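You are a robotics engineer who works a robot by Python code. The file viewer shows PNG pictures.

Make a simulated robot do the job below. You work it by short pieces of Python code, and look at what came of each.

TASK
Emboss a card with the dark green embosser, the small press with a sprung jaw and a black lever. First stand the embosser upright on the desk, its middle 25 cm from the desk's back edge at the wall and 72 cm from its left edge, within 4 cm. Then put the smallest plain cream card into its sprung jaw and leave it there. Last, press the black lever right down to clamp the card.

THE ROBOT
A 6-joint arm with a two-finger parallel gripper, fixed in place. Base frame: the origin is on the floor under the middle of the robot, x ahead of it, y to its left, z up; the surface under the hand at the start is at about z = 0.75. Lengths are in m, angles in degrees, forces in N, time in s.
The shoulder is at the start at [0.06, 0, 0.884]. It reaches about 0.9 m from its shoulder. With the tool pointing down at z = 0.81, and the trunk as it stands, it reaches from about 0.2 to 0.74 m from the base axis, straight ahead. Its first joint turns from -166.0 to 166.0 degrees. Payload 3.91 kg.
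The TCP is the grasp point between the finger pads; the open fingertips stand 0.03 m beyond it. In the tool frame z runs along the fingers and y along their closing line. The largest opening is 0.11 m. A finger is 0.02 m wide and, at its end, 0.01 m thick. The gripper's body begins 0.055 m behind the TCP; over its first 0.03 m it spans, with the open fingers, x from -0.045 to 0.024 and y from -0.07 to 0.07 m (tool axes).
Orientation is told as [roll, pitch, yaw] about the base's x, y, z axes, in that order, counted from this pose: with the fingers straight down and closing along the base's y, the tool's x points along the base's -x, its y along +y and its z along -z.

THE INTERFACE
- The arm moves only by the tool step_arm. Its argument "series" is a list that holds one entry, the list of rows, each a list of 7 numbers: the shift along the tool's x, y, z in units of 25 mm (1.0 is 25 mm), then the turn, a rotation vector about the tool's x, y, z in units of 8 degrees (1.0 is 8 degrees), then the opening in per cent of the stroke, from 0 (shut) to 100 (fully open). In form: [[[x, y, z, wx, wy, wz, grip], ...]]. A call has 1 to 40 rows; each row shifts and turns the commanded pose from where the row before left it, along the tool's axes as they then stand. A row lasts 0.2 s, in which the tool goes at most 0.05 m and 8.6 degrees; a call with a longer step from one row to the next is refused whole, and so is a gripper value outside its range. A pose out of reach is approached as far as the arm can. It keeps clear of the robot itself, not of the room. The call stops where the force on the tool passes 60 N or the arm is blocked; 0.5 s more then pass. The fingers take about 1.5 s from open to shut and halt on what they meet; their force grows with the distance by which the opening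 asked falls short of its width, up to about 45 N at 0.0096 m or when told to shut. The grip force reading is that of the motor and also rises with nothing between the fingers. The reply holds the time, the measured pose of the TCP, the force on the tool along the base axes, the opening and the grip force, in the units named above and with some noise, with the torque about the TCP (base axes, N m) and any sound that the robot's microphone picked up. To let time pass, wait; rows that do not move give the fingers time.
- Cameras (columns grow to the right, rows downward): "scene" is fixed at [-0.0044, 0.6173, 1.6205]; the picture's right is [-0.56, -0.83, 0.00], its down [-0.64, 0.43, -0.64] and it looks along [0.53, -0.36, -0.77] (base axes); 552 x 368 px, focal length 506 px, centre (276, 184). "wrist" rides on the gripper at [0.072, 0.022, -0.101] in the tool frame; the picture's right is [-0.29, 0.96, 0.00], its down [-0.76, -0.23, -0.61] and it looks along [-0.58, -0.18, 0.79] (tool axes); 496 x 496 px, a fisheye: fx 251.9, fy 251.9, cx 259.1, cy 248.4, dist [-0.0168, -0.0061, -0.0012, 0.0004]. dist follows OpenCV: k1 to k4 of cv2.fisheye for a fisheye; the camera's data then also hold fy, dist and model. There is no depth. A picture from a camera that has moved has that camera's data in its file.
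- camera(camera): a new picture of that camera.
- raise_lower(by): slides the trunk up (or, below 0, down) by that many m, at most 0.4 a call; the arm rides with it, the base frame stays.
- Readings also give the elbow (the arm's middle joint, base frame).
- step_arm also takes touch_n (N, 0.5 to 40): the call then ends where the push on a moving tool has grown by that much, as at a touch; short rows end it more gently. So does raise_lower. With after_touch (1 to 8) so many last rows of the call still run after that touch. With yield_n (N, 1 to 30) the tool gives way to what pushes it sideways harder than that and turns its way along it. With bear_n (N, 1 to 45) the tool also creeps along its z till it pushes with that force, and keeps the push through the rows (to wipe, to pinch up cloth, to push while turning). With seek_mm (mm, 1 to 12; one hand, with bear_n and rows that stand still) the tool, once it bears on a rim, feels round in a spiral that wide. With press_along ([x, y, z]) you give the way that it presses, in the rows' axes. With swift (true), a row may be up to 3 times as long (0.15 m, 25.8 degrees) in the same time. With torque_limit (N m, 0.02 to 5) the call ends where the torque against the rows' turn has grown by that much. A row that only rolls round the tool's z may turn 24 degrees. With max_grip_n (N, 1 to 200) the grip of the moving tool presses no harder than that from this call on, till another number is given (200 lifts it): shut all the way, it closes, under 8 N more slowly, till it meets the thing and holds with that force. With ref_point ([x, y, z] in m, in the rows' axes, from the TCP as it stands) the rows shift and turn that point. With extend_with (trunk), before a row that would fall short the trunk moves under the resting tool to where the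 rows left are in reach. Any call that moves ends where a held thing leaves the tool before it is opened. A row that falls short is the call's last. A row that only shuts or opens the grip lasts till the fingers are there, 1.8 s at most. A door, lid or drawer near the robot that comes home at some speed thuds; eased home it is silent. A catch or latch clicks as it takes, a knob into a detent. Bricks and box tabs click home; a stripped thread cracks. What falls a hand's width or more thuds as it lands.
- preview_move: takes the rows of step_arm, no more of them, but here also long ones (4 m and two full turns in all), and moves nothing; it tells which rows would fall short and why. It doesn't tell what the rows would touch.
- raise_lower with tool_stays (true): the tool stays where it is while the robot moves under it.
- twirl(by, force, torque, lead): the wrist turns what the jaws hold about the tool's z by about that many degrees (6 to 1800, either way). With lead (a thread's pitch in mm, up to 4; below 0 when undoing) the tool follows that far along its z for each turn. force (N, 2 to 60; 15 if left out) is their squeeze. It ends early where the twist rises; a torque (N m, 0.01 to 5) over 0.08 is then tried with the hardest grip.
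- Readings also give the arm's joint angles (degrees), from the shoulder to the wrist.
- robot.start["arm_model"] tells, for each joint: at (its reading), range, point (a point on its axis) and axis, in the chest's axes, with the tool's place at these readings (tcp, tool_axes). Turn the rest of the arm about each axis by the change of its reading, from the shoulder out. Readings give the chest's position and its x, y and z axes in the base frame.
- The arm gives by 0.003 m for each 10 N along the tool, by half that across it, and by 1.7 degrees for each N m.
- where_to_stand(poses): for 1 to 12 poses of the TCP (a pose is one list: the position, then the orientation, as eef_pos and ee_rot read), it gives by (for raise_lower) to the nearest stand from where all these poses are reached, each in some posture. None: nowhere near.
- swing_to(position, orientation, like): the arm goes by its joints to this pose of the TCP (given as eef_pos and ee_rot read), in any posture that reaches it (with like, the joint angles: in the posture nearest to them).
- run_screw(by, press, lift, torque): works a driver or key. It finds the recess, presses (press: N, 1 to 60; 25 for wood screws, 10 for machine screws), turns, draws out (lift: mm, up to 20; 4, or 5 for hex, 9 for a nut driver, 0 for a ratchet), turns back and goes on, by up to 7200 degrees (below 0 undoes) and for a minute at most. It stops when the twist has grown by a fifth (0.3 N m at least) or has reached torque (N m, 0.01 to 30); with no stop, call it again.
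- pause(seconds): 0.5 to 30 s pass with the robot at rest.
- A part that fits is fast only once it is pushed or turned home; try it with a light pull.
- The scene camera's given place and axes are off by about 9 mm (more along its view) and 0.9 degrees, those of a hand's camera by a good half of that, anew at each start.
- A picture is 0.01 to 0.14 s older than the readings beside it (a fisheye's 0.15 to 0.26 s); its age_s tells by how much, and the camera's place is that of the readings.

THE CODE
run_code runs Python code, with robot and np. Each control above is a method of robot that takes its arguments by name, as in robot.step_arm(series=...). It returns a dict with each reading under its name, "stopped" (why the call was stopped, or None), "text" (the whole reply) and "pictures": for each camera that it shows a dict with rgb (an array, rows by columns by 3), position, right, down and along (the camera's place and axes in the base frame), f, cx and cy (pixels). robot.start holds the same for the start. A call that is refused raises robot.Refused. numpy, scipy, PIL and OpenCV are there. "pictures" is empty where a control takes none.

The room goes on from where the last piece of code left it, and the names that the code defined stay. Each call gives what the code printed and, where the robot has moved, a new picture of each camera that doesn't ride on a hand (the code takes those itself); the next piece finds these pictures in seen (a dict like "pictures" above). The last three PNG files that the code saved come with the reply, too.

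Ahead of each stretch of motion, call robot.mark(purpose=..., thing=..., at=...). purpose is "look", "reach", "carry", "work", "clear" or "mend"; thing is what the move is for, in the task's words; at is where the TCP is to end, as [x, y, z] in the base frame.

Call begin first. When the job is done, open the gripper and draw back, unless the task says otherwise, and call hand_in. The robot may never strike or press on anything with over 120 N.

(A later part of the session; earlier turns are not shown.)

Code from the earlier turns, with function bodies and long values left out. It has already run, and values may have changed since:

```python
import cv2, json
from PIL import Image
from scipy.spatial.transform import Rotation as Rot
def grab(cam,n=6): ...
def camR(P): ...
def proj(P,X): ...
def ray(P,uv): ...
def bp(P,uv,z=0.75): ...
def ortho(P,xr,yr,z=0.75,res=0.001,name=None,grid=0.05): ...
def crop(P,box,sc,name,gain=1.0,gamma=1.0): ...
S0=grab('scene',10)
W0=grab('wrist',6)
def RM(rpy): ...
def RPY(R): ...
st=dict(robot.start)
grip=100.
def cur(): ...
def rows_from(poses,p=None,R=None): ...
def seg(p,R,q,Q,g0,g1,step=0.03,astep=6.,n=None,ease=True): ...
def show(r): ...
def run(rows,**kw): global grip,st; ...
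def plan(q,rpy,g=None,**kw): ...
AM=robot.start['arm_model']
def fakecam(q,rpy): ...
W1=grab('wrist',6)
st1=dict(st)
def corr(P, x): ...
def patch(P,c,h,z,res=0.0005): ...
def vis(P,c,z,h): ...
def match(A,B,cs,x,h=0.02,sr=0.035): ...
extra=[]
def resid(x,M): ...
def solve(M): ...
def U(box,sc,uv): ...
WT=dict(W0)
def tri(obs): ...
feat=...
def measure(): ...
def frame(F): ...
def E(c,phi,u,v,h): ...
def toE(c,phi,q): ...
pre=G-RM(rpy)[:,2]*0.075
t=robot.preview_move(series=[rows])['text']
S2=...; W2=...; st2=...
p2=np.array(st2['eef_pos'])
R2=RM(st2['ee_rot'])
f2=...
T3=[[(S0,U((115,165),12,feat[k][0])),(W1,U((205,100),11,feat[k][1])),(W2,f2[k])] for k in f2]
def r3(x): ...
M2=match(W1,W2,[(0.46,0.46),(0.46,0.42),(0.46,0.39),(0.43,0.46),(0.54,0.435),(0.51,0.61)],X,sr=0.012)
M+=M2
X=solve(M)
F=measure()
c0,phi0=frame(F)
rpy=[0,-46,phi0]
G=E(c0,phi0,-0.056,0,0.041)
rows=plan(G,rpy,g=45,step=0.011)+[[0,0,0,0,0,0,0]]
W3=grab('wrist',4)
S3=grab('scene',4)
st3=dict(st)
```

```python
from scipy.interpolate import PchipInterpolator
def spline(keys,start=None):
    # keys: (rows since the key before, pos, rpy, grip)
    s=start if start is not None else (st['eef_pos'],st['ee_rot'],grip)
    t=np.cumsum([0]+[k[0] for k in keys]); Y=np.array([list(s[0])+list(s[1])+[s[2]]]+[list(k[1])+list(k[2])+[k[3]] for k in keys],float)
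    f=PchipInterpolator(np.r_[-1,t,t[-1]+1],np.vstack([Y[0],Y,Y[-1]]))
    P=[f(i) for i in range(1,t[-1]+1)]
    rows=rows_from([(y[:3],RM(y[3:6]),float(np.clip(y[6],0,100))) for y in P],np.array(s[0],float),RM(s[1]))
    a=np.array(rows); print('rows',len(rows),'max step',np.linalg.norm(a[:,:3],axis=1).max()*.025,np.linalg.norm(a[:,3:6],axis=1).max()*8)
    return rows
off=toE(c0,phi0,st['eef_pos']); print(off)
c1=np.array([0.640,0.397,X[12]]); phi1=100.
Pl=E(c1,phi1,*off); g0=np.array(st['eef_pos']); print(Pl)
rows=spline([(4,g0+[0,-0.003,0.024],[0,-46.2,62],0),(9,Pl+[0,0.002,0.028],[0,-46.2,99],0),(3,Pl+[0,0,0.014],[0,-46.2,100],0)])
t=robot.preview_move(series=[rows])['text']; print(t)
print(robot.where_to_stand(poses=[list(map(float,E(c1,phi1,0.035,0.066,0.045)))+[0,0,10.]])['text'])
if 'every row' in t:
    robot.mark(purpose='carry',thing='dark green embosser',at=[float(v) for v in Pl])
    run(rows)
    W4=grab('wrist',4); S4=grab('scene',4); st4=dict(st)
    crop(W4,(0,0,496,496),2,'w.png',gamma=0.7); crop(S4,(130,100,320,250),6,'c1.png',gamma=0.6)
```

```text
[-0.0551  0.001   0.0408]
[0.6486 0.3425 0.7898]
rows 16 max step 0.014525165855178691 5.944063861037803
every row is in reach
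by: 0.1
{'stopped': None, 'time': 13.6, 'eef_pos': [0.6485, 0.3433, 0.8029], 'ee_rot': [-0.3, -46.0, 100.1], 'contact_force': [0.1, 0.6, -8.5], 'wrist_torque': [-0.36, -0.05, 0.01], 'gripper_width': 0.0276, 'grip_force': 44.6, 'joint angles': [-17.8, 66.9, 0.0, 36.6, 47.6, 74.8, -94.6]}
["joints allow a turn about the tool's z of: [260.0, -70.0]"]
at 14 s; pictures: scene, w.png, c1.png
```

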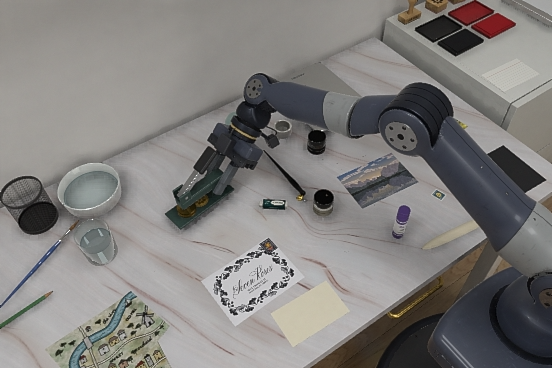

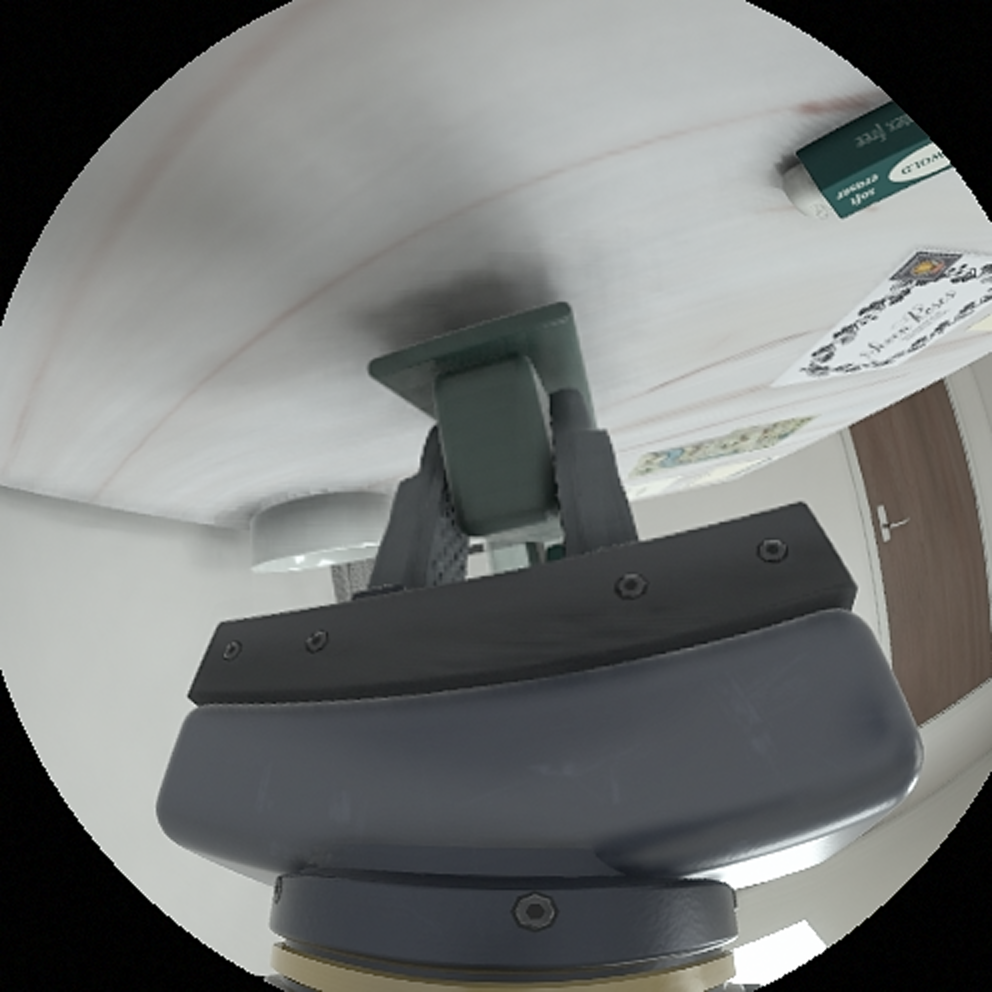

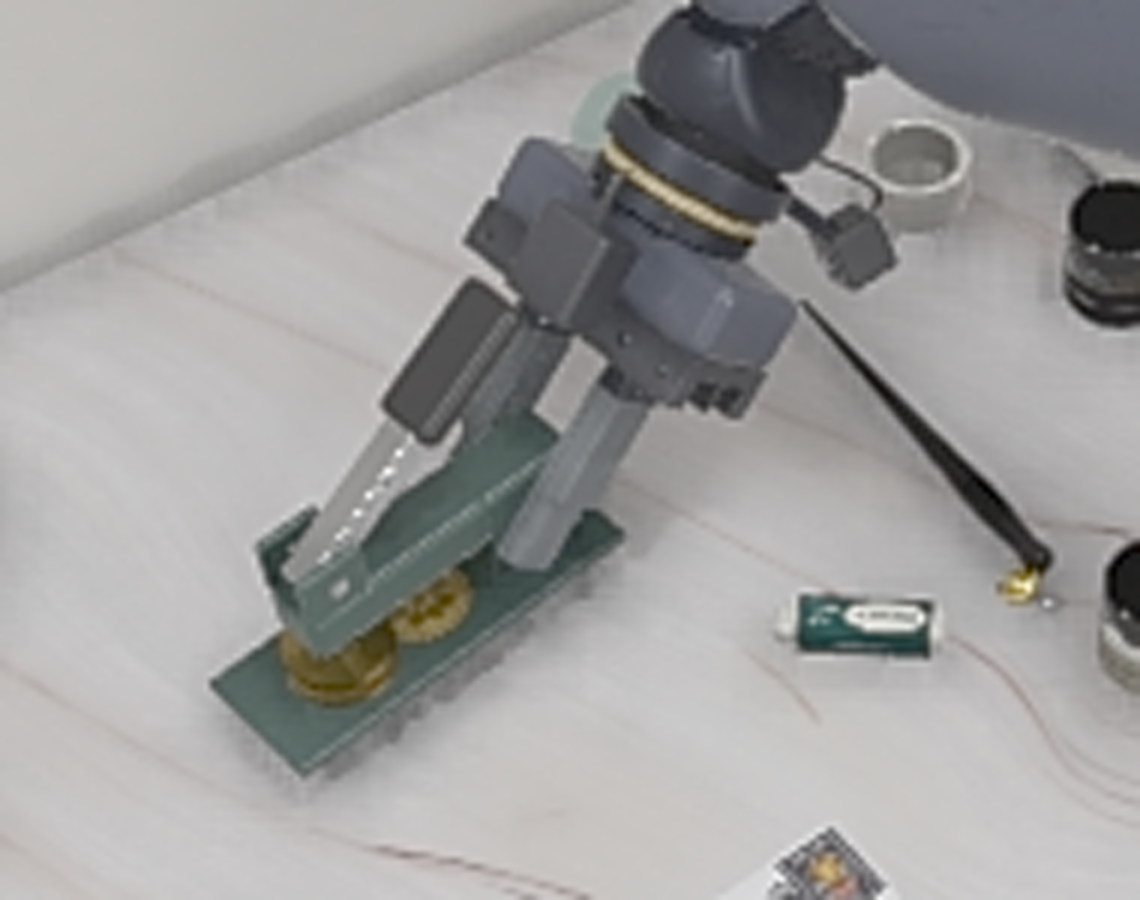

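```python
def wrows(d,n,g=None):
    R=cur()[1]; v=R.T@np.array(d,float)/n/0.025
    return [[float(v[0]),float(v[1]),float(v[2]),0,0,0,grip if g is None else g] for _ in range(n)]
robot.mark(purpose='carry',thing='dark green embosser',at=[float(v) for v in Pl])
r=run(wrows([0,0,-0.008],2)+wrows([0,0,-0.0075],5),touch_n=7)
```

```text
{'stopped': None, 'time': 15.4, 'eef_pos': [0.6478, 0.3436, 0.7892], 'ee_rot': [0.0, -46.1, 100.0], 'contact_force': [0.0, -1.3, -4.9], 'wrist_torque': [0.04, 0.15, 0.11], 'gripper_width': 0.0276, 'grip_force': 44.4, 'joint angles': [-17.8, 67.9, 0.0, 37.0, 48.0, 74.0, -95.7]}
["joints allow a turn about the tool's z of: [260.0, -70.0]"]
at 15 s; pictures: scene
```

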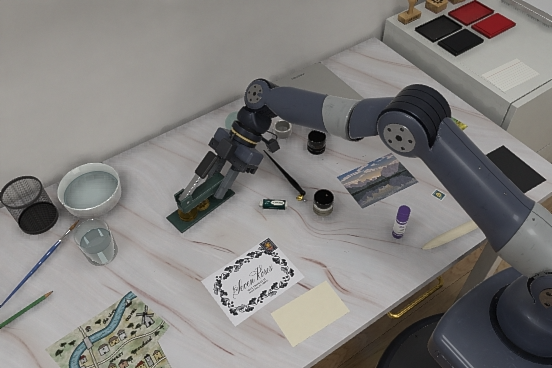

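```python
st5=dict(st); p,R=cur(); back=p-R[:,2]*0.075
robot.mark(purpose='clear',thing='dark green embosser',at=[float(v) for v in back])
rows=[[0,0,0,0,0,0,48]]+[[0,0,-d,0,0,0,48] for d in (0.3,0.6,0.75,0.75,0.6)]
run(rows)
W5=grab('wrist',6); S5=grab('scene',10); st6=dict(st)
crop(W5,(0,0,496,496),2,'w.png',gamma=0.7); crop(S5,(155,135,255,240),11,'c1.png',gamma=0.6)
print(np.array([robot.camera(camera='wrist')['pictures']['wrist']['position'] for _ in range(6)]))
print(robot.camera(camera='wrist').keys())
ortho(corr(S5,X),(0.2,0.8),(0.1,0.7),z=X[12]+0.004,res=0.0005,name='o.png')
```

```text
{'stopped': None, 'time': 17.5, 'eef_pos': [0.6578, 0.2898, 0.8408], 'ee_rot': [0.1, -46.1, 100.0], 'contact_force': [-0.1, 0.7, 0.7], 'wrist_torque': [-0.03, 0.05, 0.02], 'gripper_width': 0.0526, 'grip_force': 0.0, 'joint angles': [-13.0, 63.7, 0.0, 36.0, 46.8, 81.0, -95.0]}
["joints allow a turn about the tool's z of: [260.0, -70.0]"]
[[0.6582 0.1638 0.8592]
 [0.6582 0.1638 0.8592]
 [0.6582 0.1638 0.8592]
 [0.6582 0.1638 0.8592]
 [0.6582 0.1638 0.8592]
 [0.6582 0.1638 0.8592]]
dict_keys(['stopped', 'text', 'taken', 'pictures'])
at 17 s; pictures: scene, w.png, c1.png, o.png
```

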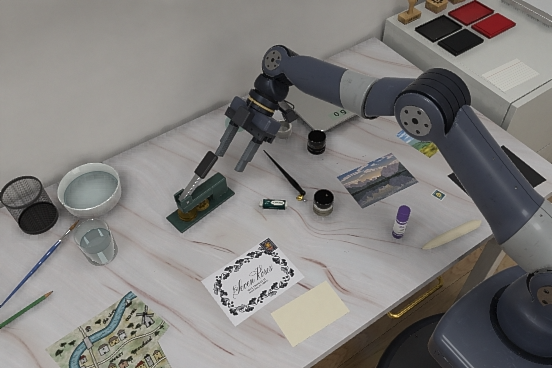

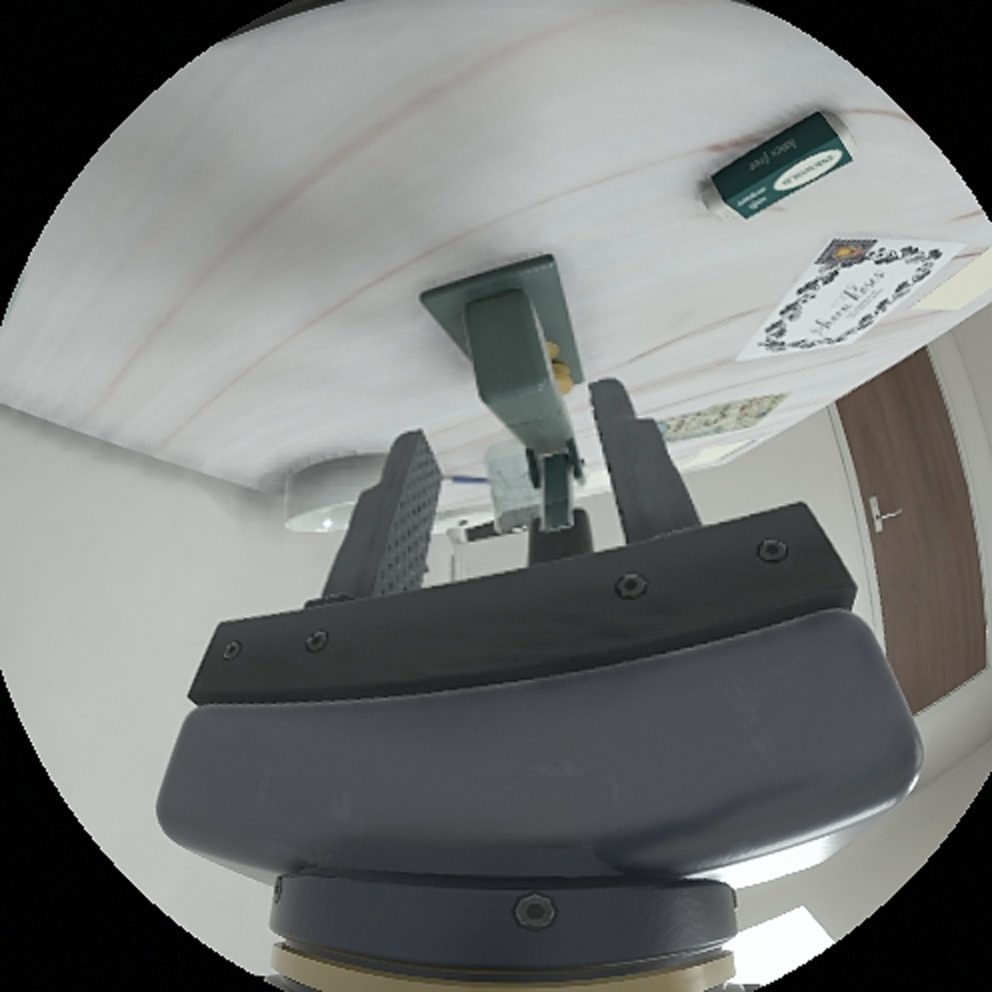

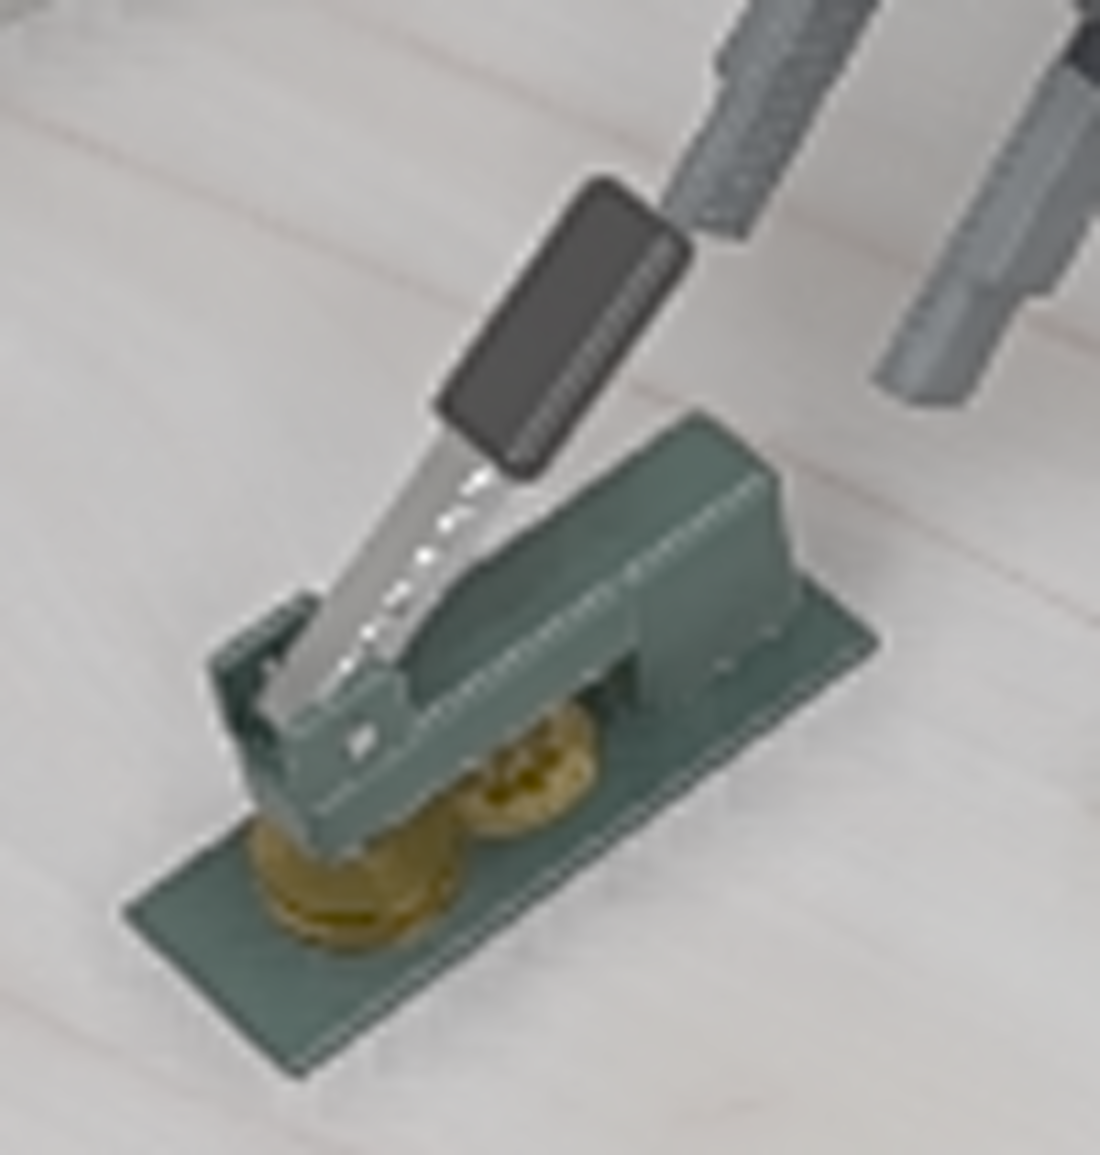

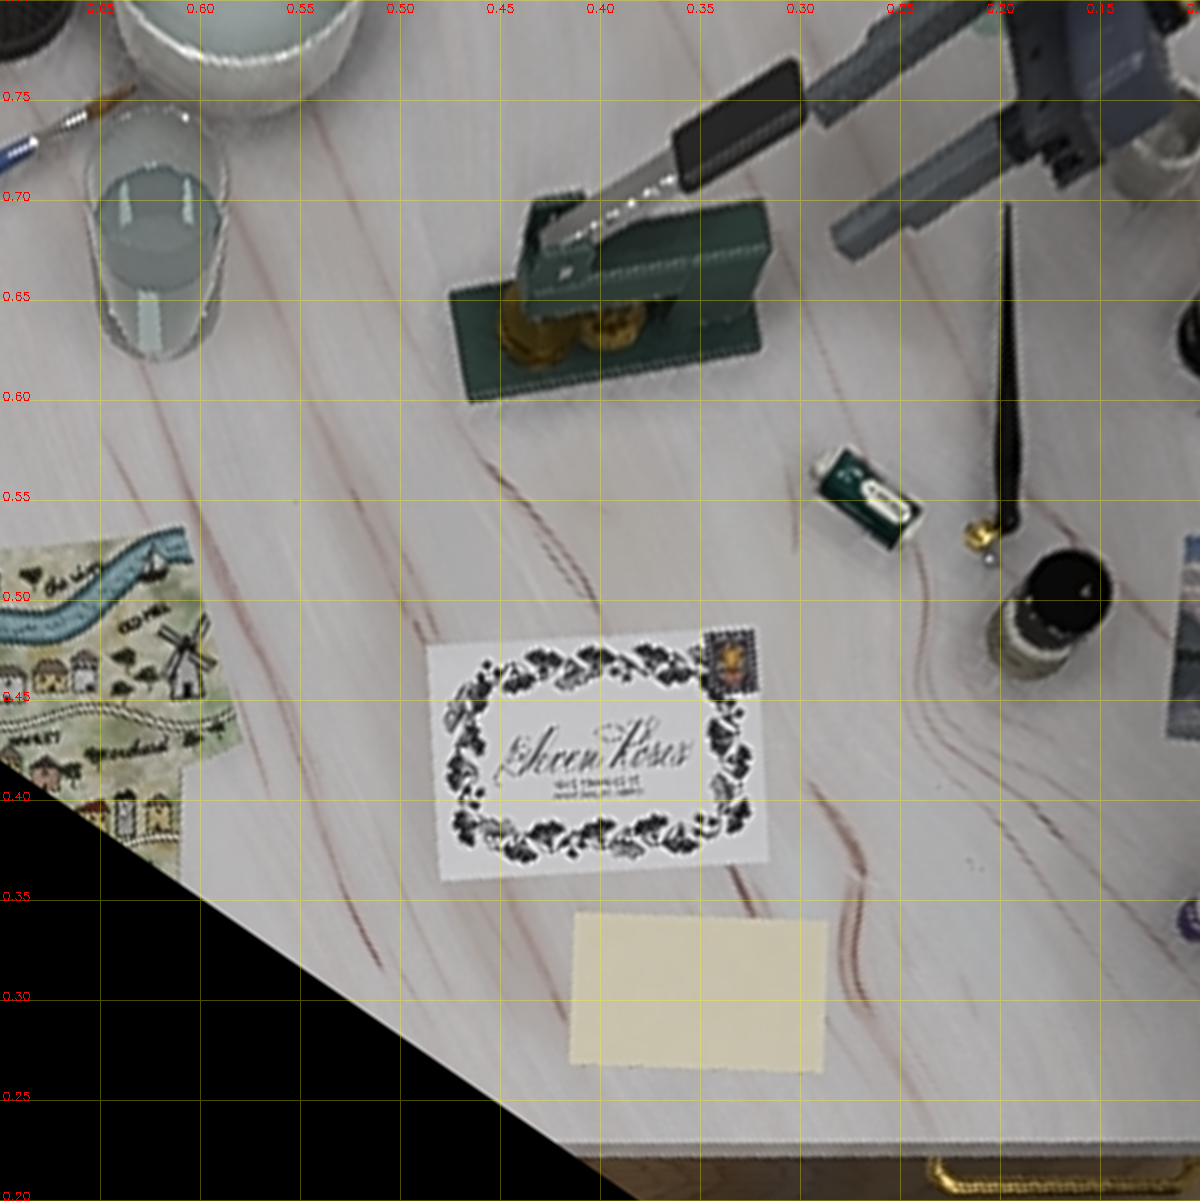

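```python
L=E(c1,phi1,0.078,0.102,0.045)
rows=spline([(6,E(c1,phi1,-0.085,0.085,0.092),[0,-48,99],62),(6,E(c1,phi1,0.035,0.102,0.068),[0,-54,98],78),(4,L,[0,-56,98],82)])
t=robot.preview_move(series=[rows])['text']; print(t)
print(proj(fakecam(L,[0,-56,98]),E(c1,phi1,0.037,0,0.01)))
if 'every row' in t:
    robot.mark(purpose='look',thing="embosser's sprung jaw",at=[float(v) for v in L])
    run(rows)
    W6=grab('wrist',12); S6=grab('scene',6); st7=dict(st)
    crop(W6,(0,0,496,496),2,'w.png',gamma=0.7)
def virt(P,target,fov,n=1100,name=None,gamma=0.6,asp=0.75):
    C=corr(P,X); a=np.array(target)-C['position']; a/=np.linalg.norm(a); r=np.cross(a,[0,0,1.]); r/=np.linalg.norm(r); d=np.cross(a,r)
    m=int(n*asp); f=n/2/np.tan(np.radians(fov/2)); xs,ys=np.meshgrid((np.arange(n)-n/2)/f,(np.arange(m)-m/2)/f)
    uv=proj(C,C['position']+a+xs[...,None]*r+ys[...,None]*d).astype(np.float32)
    im=cv2.remap((255*(np.asarray(P['rgb'],np.float32)/255)**gamma),uv[...,0],uv[...,1],cv2.INTER_CUBIC)
    im=np.clip(im,0,255).astype(np.uint8)
    if name: Image.fromarray(im).save(name)
    return dict(rgb=im,position=C['position'],right=r,down=d,along=a,f=f,cx=n/2,cy=m/2)
V=virt(W6,E(c1,phi1,0.03,0,0.02),42,n=1300,name='v.png')
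```

```text
rows 16 max step 0.026261996542598323 1.221723590433763
every row is in reach
[ 53.4235 232.0504]
{'stopped': None, 'time': 21.0, 'eef_pos': [0.5274, 0.4559, 0.7934], 'ee_rot': [0.1, -56.1, 97.7], 'contact_force': [0.6, 0.1, -0.3], 'wrist_torque': [0.01, 0.03, -0.02], 'gripper_width': 0.0885, 'grip_force': 0.1, 'joint angles': [-30.4, 57.8, 0.0, 62.2, 67.0, 56.4, -106.0]}
["joints allow a turn about the tool's z of: [270.0, -60.0]"]
at 21 s; pictures: scene, w.png, v.png
```

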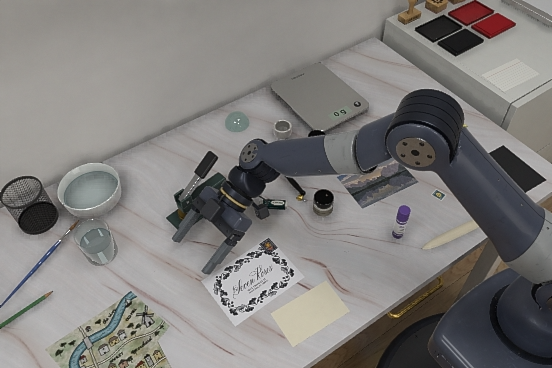

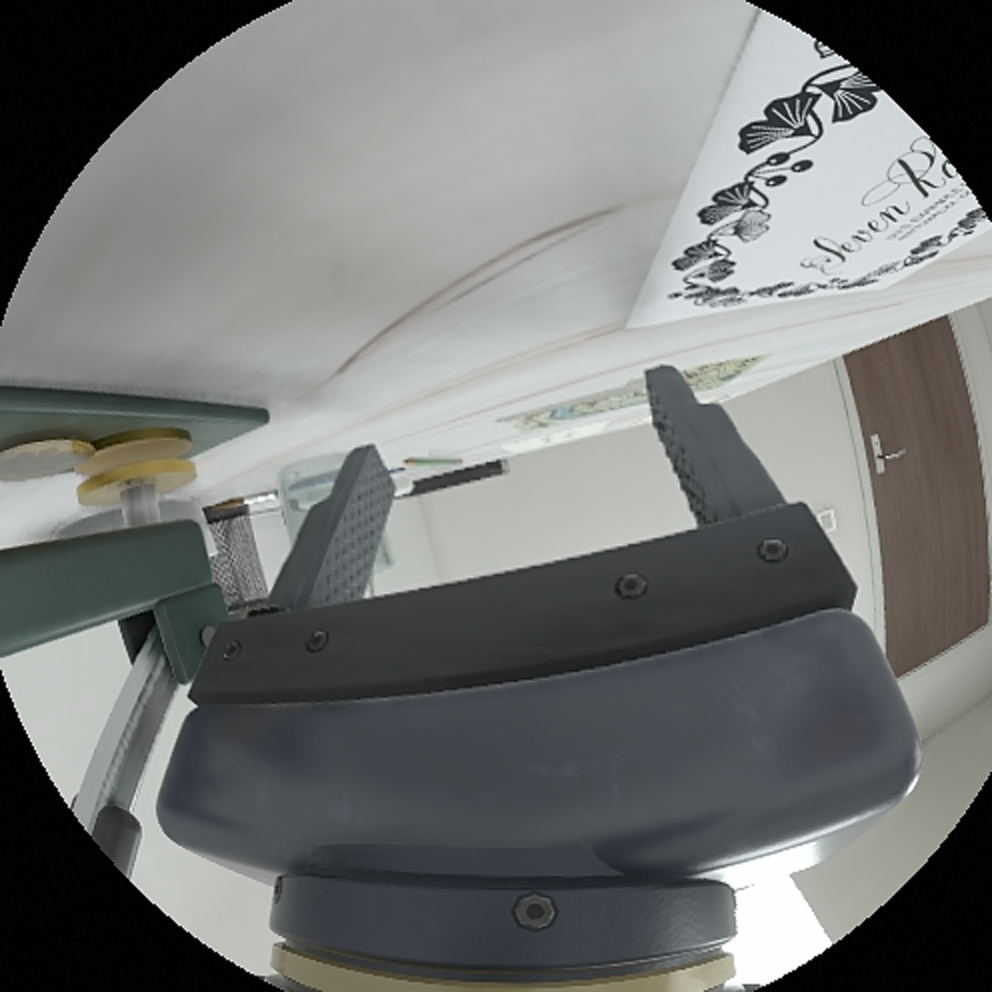

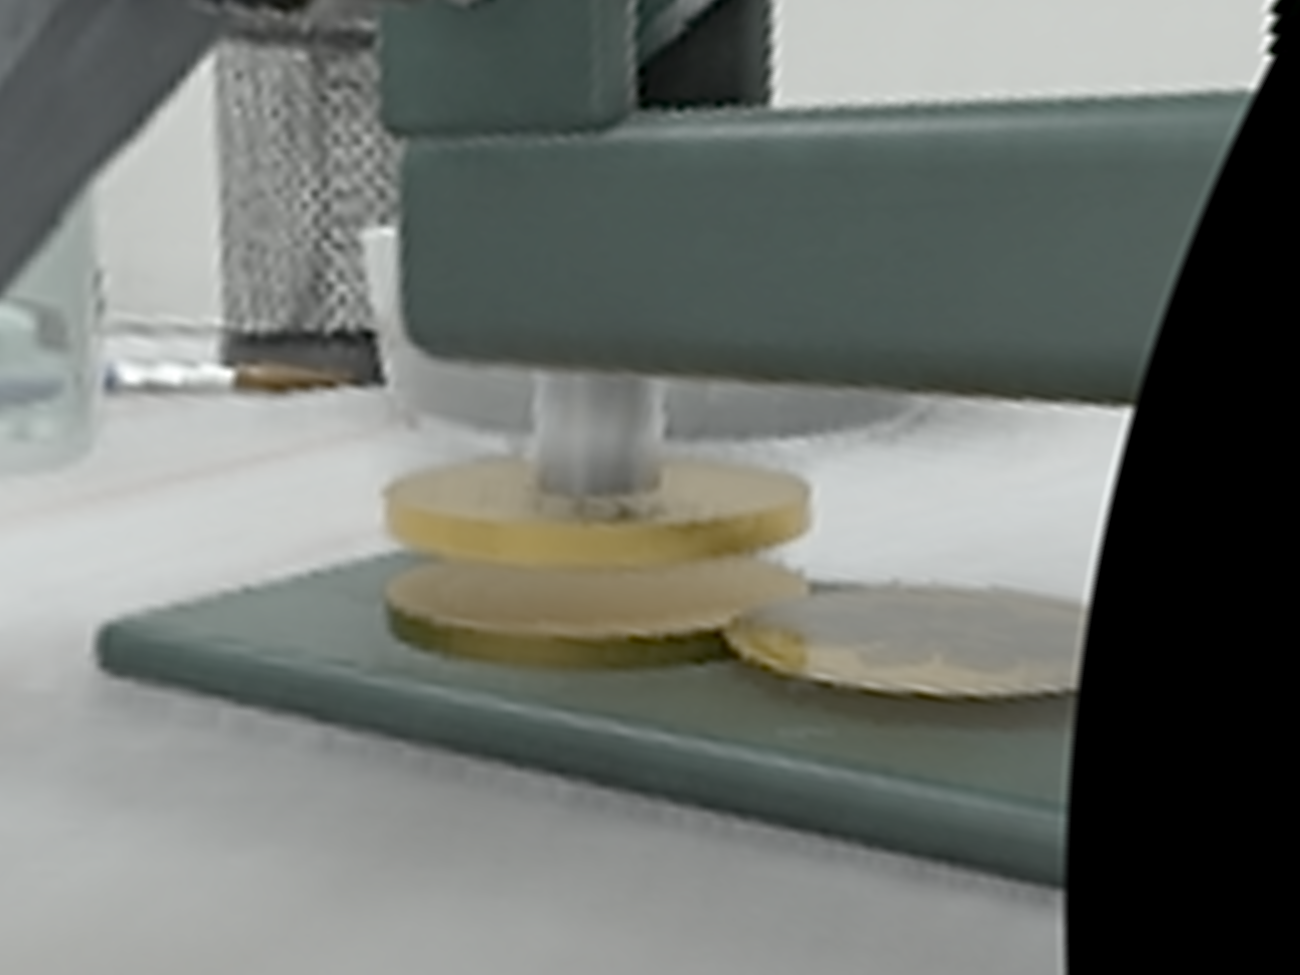

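```python
def onv(P,uv,v):
    o=toE(c1,phi1,P['position']); d=toE(c1,phi1,P['position']+ray(P,uv))-o; return o+d*(v-o[1])/d[1]
print('cam',toE(c1,phi1,V['position']))
for nm,uv,v in [('rod',(598,490),0),('base bot',(110,672),0.028),('base bot2',(600,777),0.028),('base bot3',(1060,886),0.028),('base top',(600,716),0.0265),('base front',(96,645),0.027),('arm bot',(600,373),0.011),('arm top',(900,108),0.012)]:
    print(nm,onv(V,uv,v))
ud=onv(V,(598,490),0)[0]; o=toE(c1,phi1,V['position']); D=np.hypot(ud-o[0],o[1]); rad=(811-386)/2/V['f']*np.hypot(D,o[2]-.017); print(ud,D,rad)
for nm,uv in [('up top',(598,527)),('up bot',(598,567)),('low top',(598,637)),('low bot',(598,668))]:
    d=ray(V,uv); print(nm,o[2]+d[2]/np.hypot(d[0],d[1])*(D-rad))
def cardfit(P,c,z,h=0.09,res=0.0004,name=None):
    im=ortho(corr(P,X),(c[0]-h,c[0]+h),(c[1]-h,c[1]+h),z=z,res=res,grid=0,name=name).astype(np.float32)
    y=cv2.GaussianBlur((im[...,0]+im[...,1])/2-im[...,2],(0,0),1); n=y.shape[0]//2
    th=(y[n-10:n+10,n-10:n+10].mean()+np.percentile(y,25))/2
    _,lab=cv2.connectedComponents((y>th).astype(np.uint8)); m=(lab==lab[n,n]).astype(np.uint8)
    m=cv2.morphologyEx(m,cv2.MORPH_OPEN,np.ones((9,9),np.uint8))
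    ii,jj=np.nonzero(m); pts=np.c_[c[0]+h-ii*res,c[1]+h-jj*res]; w,v=np.linalg.eigh(np.cov(pts.T))
    return pts.mean(0),np.sqrt(12*w),np.degrees(np.arctan2(v[1,1],v[0,1]))%180
print(cardfit(S5,(0.306,0.35),X[12]))
```

```text
cam [-0.0555  0.1297  0.0443]
rod [0.0359 0.     0.0193]
base bot [0.0727 0.028  0.0023]
base bot2 [0.0161 0.028  0.0025]
base bot3 [-0.0202  0.028   0.0019]
base top [0.0172 0.0265 0.0068]
base front [0.0758 0.027  0.0043]
arm bot [0.0279 0.011  0.0316]
arm top [-0.0002  0.012   0.0527]
0.035904436180277485 0.15867472127134838 0.020205647962210915
up top 0.01933313969757321
up bot 0.015946596700435235
low top 0.009959101870508497
low bot 0.007282346340427959
(array([0.3054, 0.35  ]), array([0.0766, 0.1278]), np.float64(88.14603270613841))
at 21 s; pictures: none, as the robot has not moved
```

```python
cc=np.array([0.3054,0.350,X[12]]); ca=88.15
Cg=E(cc,ca,-0.049,0,0.03)
rows=spline([(5,[0.49,0.43,0.835],[0,-45,96],82),(10,Cg+[0.006,0.005,0.06],[0,-2,88.5],82),(4,Cg+[0,0,0.025],[0,0,ca],82)])
t=robot.preview_move(series=[rows])['text']; print(t)
if 'every row' in t:
    robot.mark(purpose='reach',thing='smallest plain cream card',at=[float(v) for v in Cg])
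    run(rows)
    W7=grab('wrist',8); S7=grab('scene',6); st8=dict(st); print(st['text'])
    crop(W7,(0,0,496,496),2,'w.png',gamma=1)
    ortho(corr(W7,X),(0.2,0.42),(0.2,0.45),z=X[12],res=0.00025,grid=0.01,name='o.png')
```

```text
rows 19 max step 0.02911356007890973 5.679087451869938
every row is in reach
{'stopped': None, 'time': 25.3, 'eef_pos': [0.3015, 0.3019, 0.8052], 'ee_rot': [-0.3, -0.1, 88.4], 'contact_force': [0.2, 0.2, 0.2], 'wrist_torque': [-0.04, -0.04, -0.02], 'gripper_width': 0.0885, 'grip_force': 0.0, 'joint angles': [-51.4, 24.9, 0.0, 99.8, -0.2, 54.9, -36.8]}
["joints allow a turn about the tool's z of: [210.0, -130.0]"]
time: 25.3
eef_pos: [0.3015, 0.3019, 0.8052]
ee_rot: [-0.3, -0.1, 88.4]
contact_force: [0.2, 0.2, 0.2]
wrist_torque: [-0.04, -0.04, -0.02]
gripper_width: 0.0885
grip_force: 0.0
joint angles: [-51.4, 24.9, 0.0, 99.8, -0.2, 54.9, -36.8]
elbow: [0.1402, 0.0986, 1.2265]
joints allow a turn about the tool's z of: [210.0, -130.0]
trunk travel left (down, up): [-0.324, 0.266]
chest position: [-0.0012, 0.0002, 0.8838]
chest axes: [[1.0, 0.0, -0.0002], [0.0, 1.0, -0.0011], [0.0002, 0.0011, 1.0]]
at 25 s; pictures: scene, w.png, o.png
```

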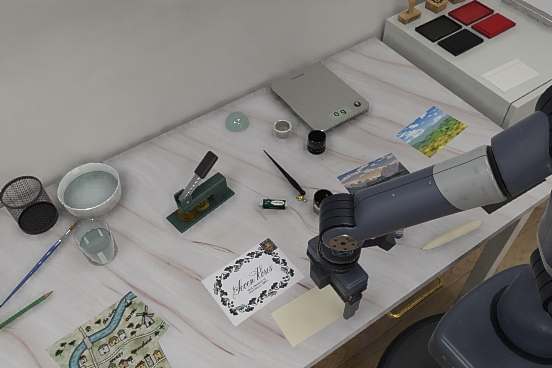

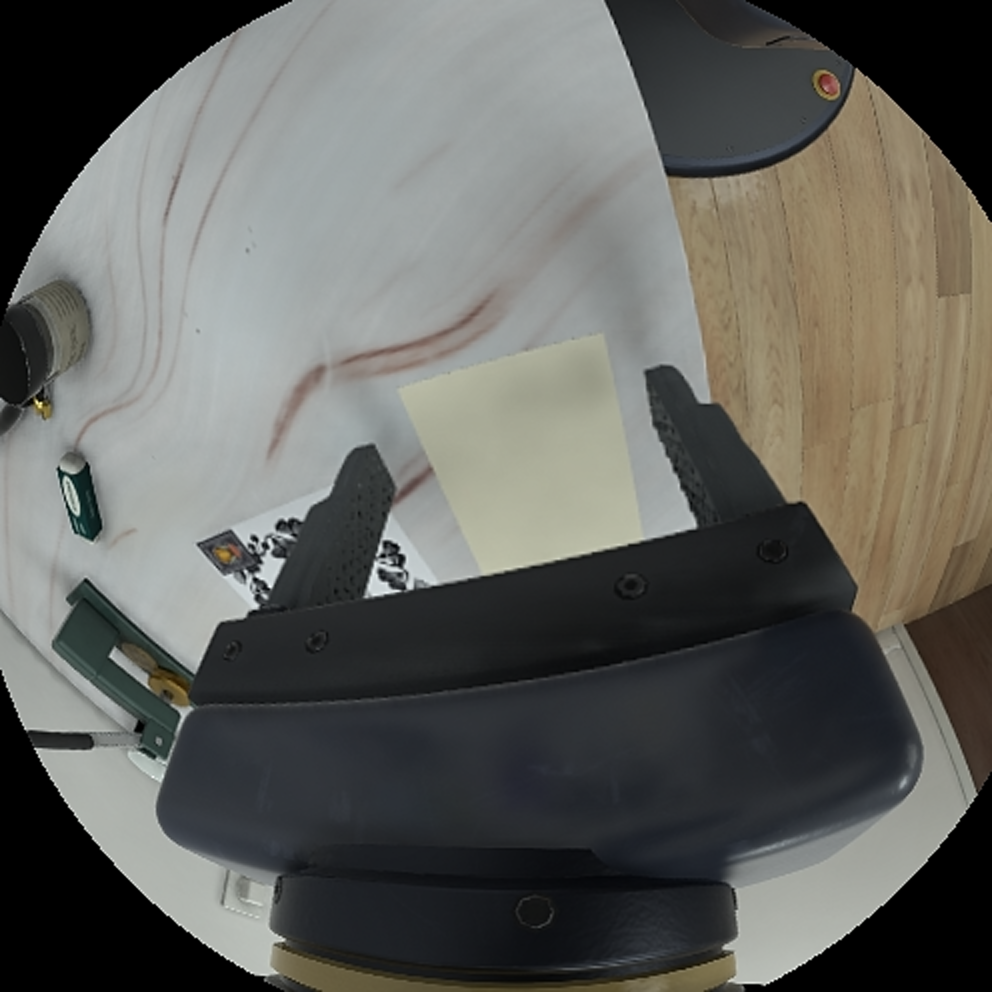

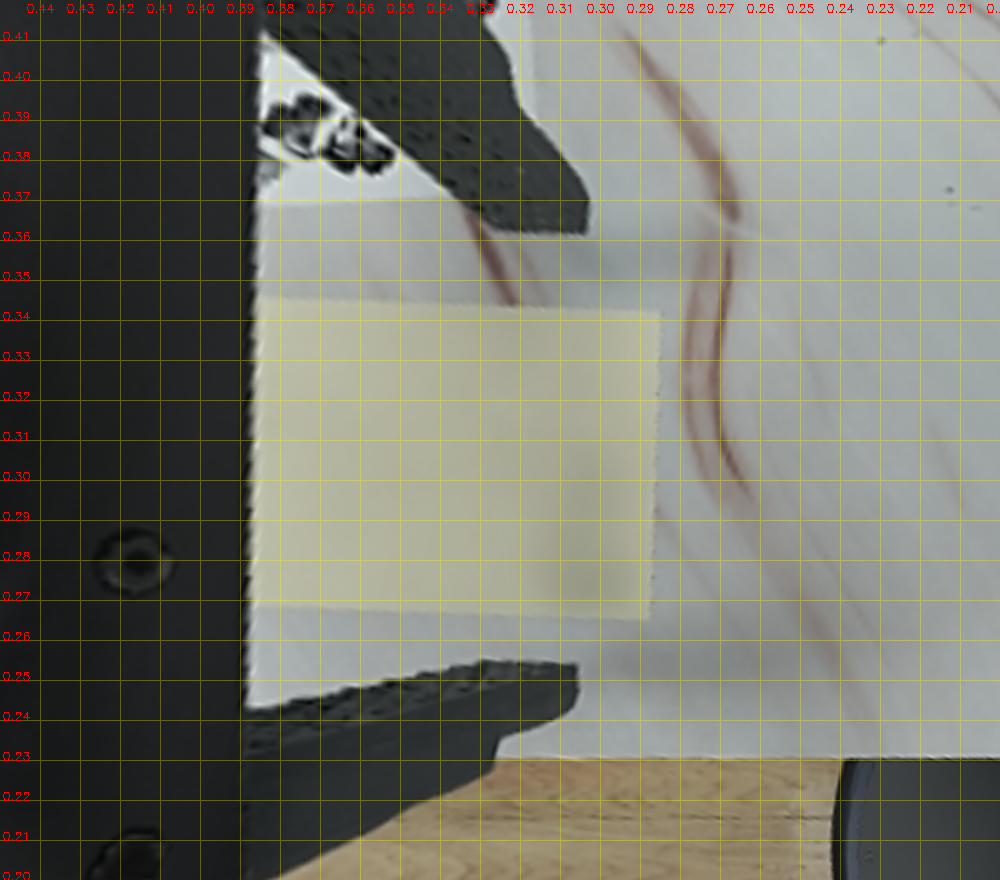

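```python
def fk(s):
    q=np.array(s['joint angles'])-np.array(AM['at']); T=np.eye(4)
    for i in range(7):
        a=np.array(AM['axis'][i]); 
        if np.linalg.norm(a)<.5: continue
        Rj=Rot.from_rotvec(a/np.linalg.norm(a)*np.radians(q[i])).as_matrix(); pj=np.array(AM['point'][i])
        Tj=np.eye(4);Tj[:3,:3]=Rj;Tj[:3,3]=pj-Rj@pj; T=T@Tj
    p=T[:3,:3]@AM['tcp']+T[:3,3]; R=T[:3,:3]@np.array(AM['tool_axes']).T
    return p+[0,0,s['chest position'][2]],RPY(R)
for s,Wk in [(robot.start,W0),(st1,W1),(st2,W2),(st3,W3),(st4,W4),(st6,W5),(st7,W6),(st8,W7)]:
    p,r=fk(s); Rw=camR(Wk).T@camR(WT); pw=Wk['position']-Rw@WT['position']
    print(s['eef_pos'],s['ee_rot'],'fk',p-np.array(s['eef_pos']),np.round(r,2),'cam',pw-np.array(s['eef_pos']),np.round(RPY(Rw),2),s['chest position'])
def intool(uv,z):
    C=corr(WT,X); d=ray(C,uv); return C['position']+d*(z-C['position'][2])/d[2]
for uv in [(398,389),(604,334),(481,573),(642,540)]: print(intool(U((0,0),2,uv),0.0555))
for uv in [(373,443),(396,482),(644,370),(653,425)]: print('tip',intool(U((0,0),2,uv),0.03))
crop(W7,(170,150,350,260),8,'c1.png')
```

```text
[0.4702, -0.023, 1.0807] [0.0, 0.0, -0.1] fk [-0.0012  0.0003  0.0003] [ 0.03 -0.02  0.  ] cam [ 0.0011  0.0008 -0.0004] [ 0.02  0.02 -0.11] [-0.0005, -0.0001, 0.8832]
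[0.5477, 0.3497, 1.0302] [0.1, -24.8, 62.0] fk [-0.0009 -0.002   0.0022] [  0.02 -24.93  62.1 ] cam [ 0.001  -0.0016  0.0016] [  0.07 -24.82  62.01] [0.0008, 0.0003, 0.8838]
[0.5888, 0.3813, 0.8448] [0.1, -46.0, 61.2] fk [-0.0008 -0.0004  0.002 ] [  0.07 -46.17  61.26] cam [ 0.0015 -0.0002  0.    ] [  0.19 -46.06  61.13] [0.0009, 0.0003, 0.8838]
[0.6139, 0.4313, 0.7898] [0.0, -46.2, 61.4] fk [-0.0009 -0.0022  0.0011] [  0.06 -46.19  61.46] cam [ 0.0011 -0.002  -0.0012] [  0.04 -46.18  61.46] [0.0009, 0.0004, 0.8837]
[0.6485, 0.3433, 0.8029] [-0.3, -46.0, 100.1] fk [-0.0015 -0.0016  0.0014] [ -0.41 -46.08 100.11] cam [ 0.0001 -0.0001  0.0008] [ -0.34 -46.06 100.12] [0.0014, 0.0005, 0.8832]
[0.6578, 0.2898, 0.8408] [0.1, -46.1, 100.0] fk [-0.0006 -0.0007  0.0029] [ -0.21 -46.17 100.06] cam [ 0.0011 -0.0014  0.0001] [  0.13 -46.05  99.72] [0.001, 0.0002, 0.8832]
[0.5274, 0.4559, 0.7934] [0.1, -56.1, 97.7] fk [-0.0014 -0.0004  0.0014] [  0.01 -56.07  97.93] cam [ 0.001  -0.0004  0.0011] [ -0.02 -55.97  97.78] [0.0006, 0.0013, 0.8834]
[0.3015, 0.3019, 0.8052] [-0.3, -0.1, 88.4] fk [-0.0003 -0.0005  0.0008] [-0.39 -0.25 88.31] cam [ 0.001  -0.0002  0.0009] [-0.39 -0.07 88.34] [-0.0012, 0.0002, 0.8838]
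[ 0.0159 -0.0388  0.0555]
[0.015  0.0375 0.0555]
[-0.082  -0.0401  0.0555]
[-0.0832  0.036   0.0555]
tip [ 0.0096 -0.0451  0.03  ]
tip [-0.0073 -0.0441  0.03  ]
tip [0.01   0.0451 0.03  ]
tip [-0.0099  0.0449  0.03  ]
at 25 s; pictures: c1.png
```

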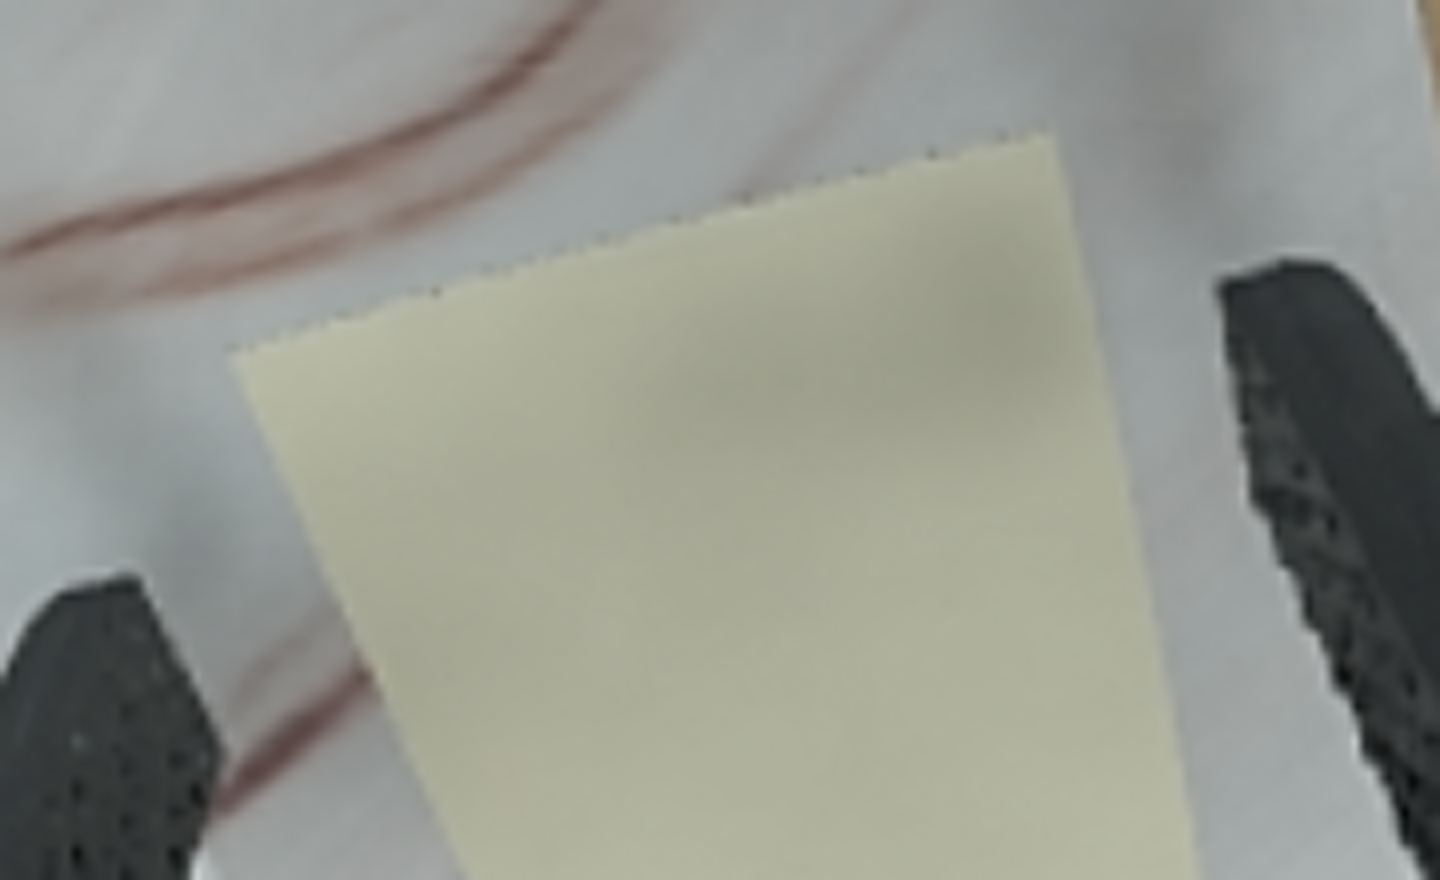

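```python
robot.mark(purpose='reach',thing='smallest plain cream card',at=[0.3028,0.3015,0.779])
s0=([0.3015,0.3019,0.8052],[-0.36,-0.1,88.35],82)
rows=spline([(4,[0.3028,0.3015,0.7842],[0,0,87.8],78)],start=s0)
rows+=[[0,0,0.032,0,0,0,78]]*10
r=run(rows,touch_n=2.0); print(fk(st))
```

```text
rows 4 max step 0.0072338755227143465 0.22850277661252502
{'stopped': "stopped in row 10: the force on the tool changed by as much as was asked; the commanded pose now lies on the row's line, as far along as the tool got", 'time': 27.9, 'eef_pos': [0.3038, 0.3019, 0.7801], 'ee_rot': [0.0, 0.4, 87.9], 'contact_force': [-0.6, -1.7, 2.0], 'wrist_torque': [0.01, -0.03, -0.01], 'gripper_width': 0.0854, 'grip_force': 0.1, 'joint angles': [-51.3, 28.0, 0.0, 100.6, -0.3, 51.6, -36.5]}
["joints allow a turn about the tool's z of: [210.0, -130.0]", "stopped in row 10: the force on the tool changed by as much as was asked; the commanded pose now lies on the row's line, as far along as the tool got"]
(array([0.3025, 0.3016, 0.7816]), array([-0.0911,  0.2771, 87.9846]))
at 28 s; pictures: scene
```

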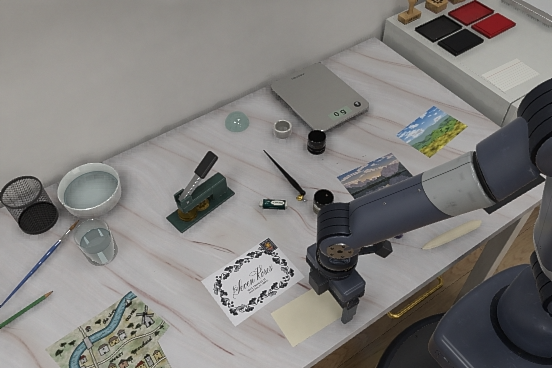

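```python
robot.mark(purpose='reach',thing='smallest plain cream card',at=[0.3035,0.3018,0.780])
r=run([[0,0,0,0,0,0,78]]*2+[[0,0,0,0,0,0,67]]*3,bear_n=3.5,max_grip_n=6); print(fk(st))
W8=grab('wrist',8); S8=grab('scene',6); st9=dict(st)
crop(W8,(150,140,370,300),6,'c1.png'); crop(S8,(255,250,385,360),8,'c2.png')
```

```text
{'stopped': None, 'time': 29.5, 'eef_pos': [0.3037, 0.3022, 0.7801], 'ee_rot': [0.0, 0.5, 87.6], 'contact_force': [-0.7, -2.2, 2.0], 'wrist_torque': [-0.04, -0.07, -0.04], 'gripper_width': 0.0737, 'grip_force': 0.1, 'joint angles': [-51.3, 28.1, 0.0, 100.5, -0.4, 51.8, -36.0]}
['mean force: [-0.31, -0.77, 2.77]', "joints allow a turn about the tool's z of: [210.0, -130.0]"]
(array([0.3027, 0.3013, 0.7812]), array([-0.039 ,  0.4843, 87.5463]))
at 30 s; pictures: scene, c1.png, c2.png
```

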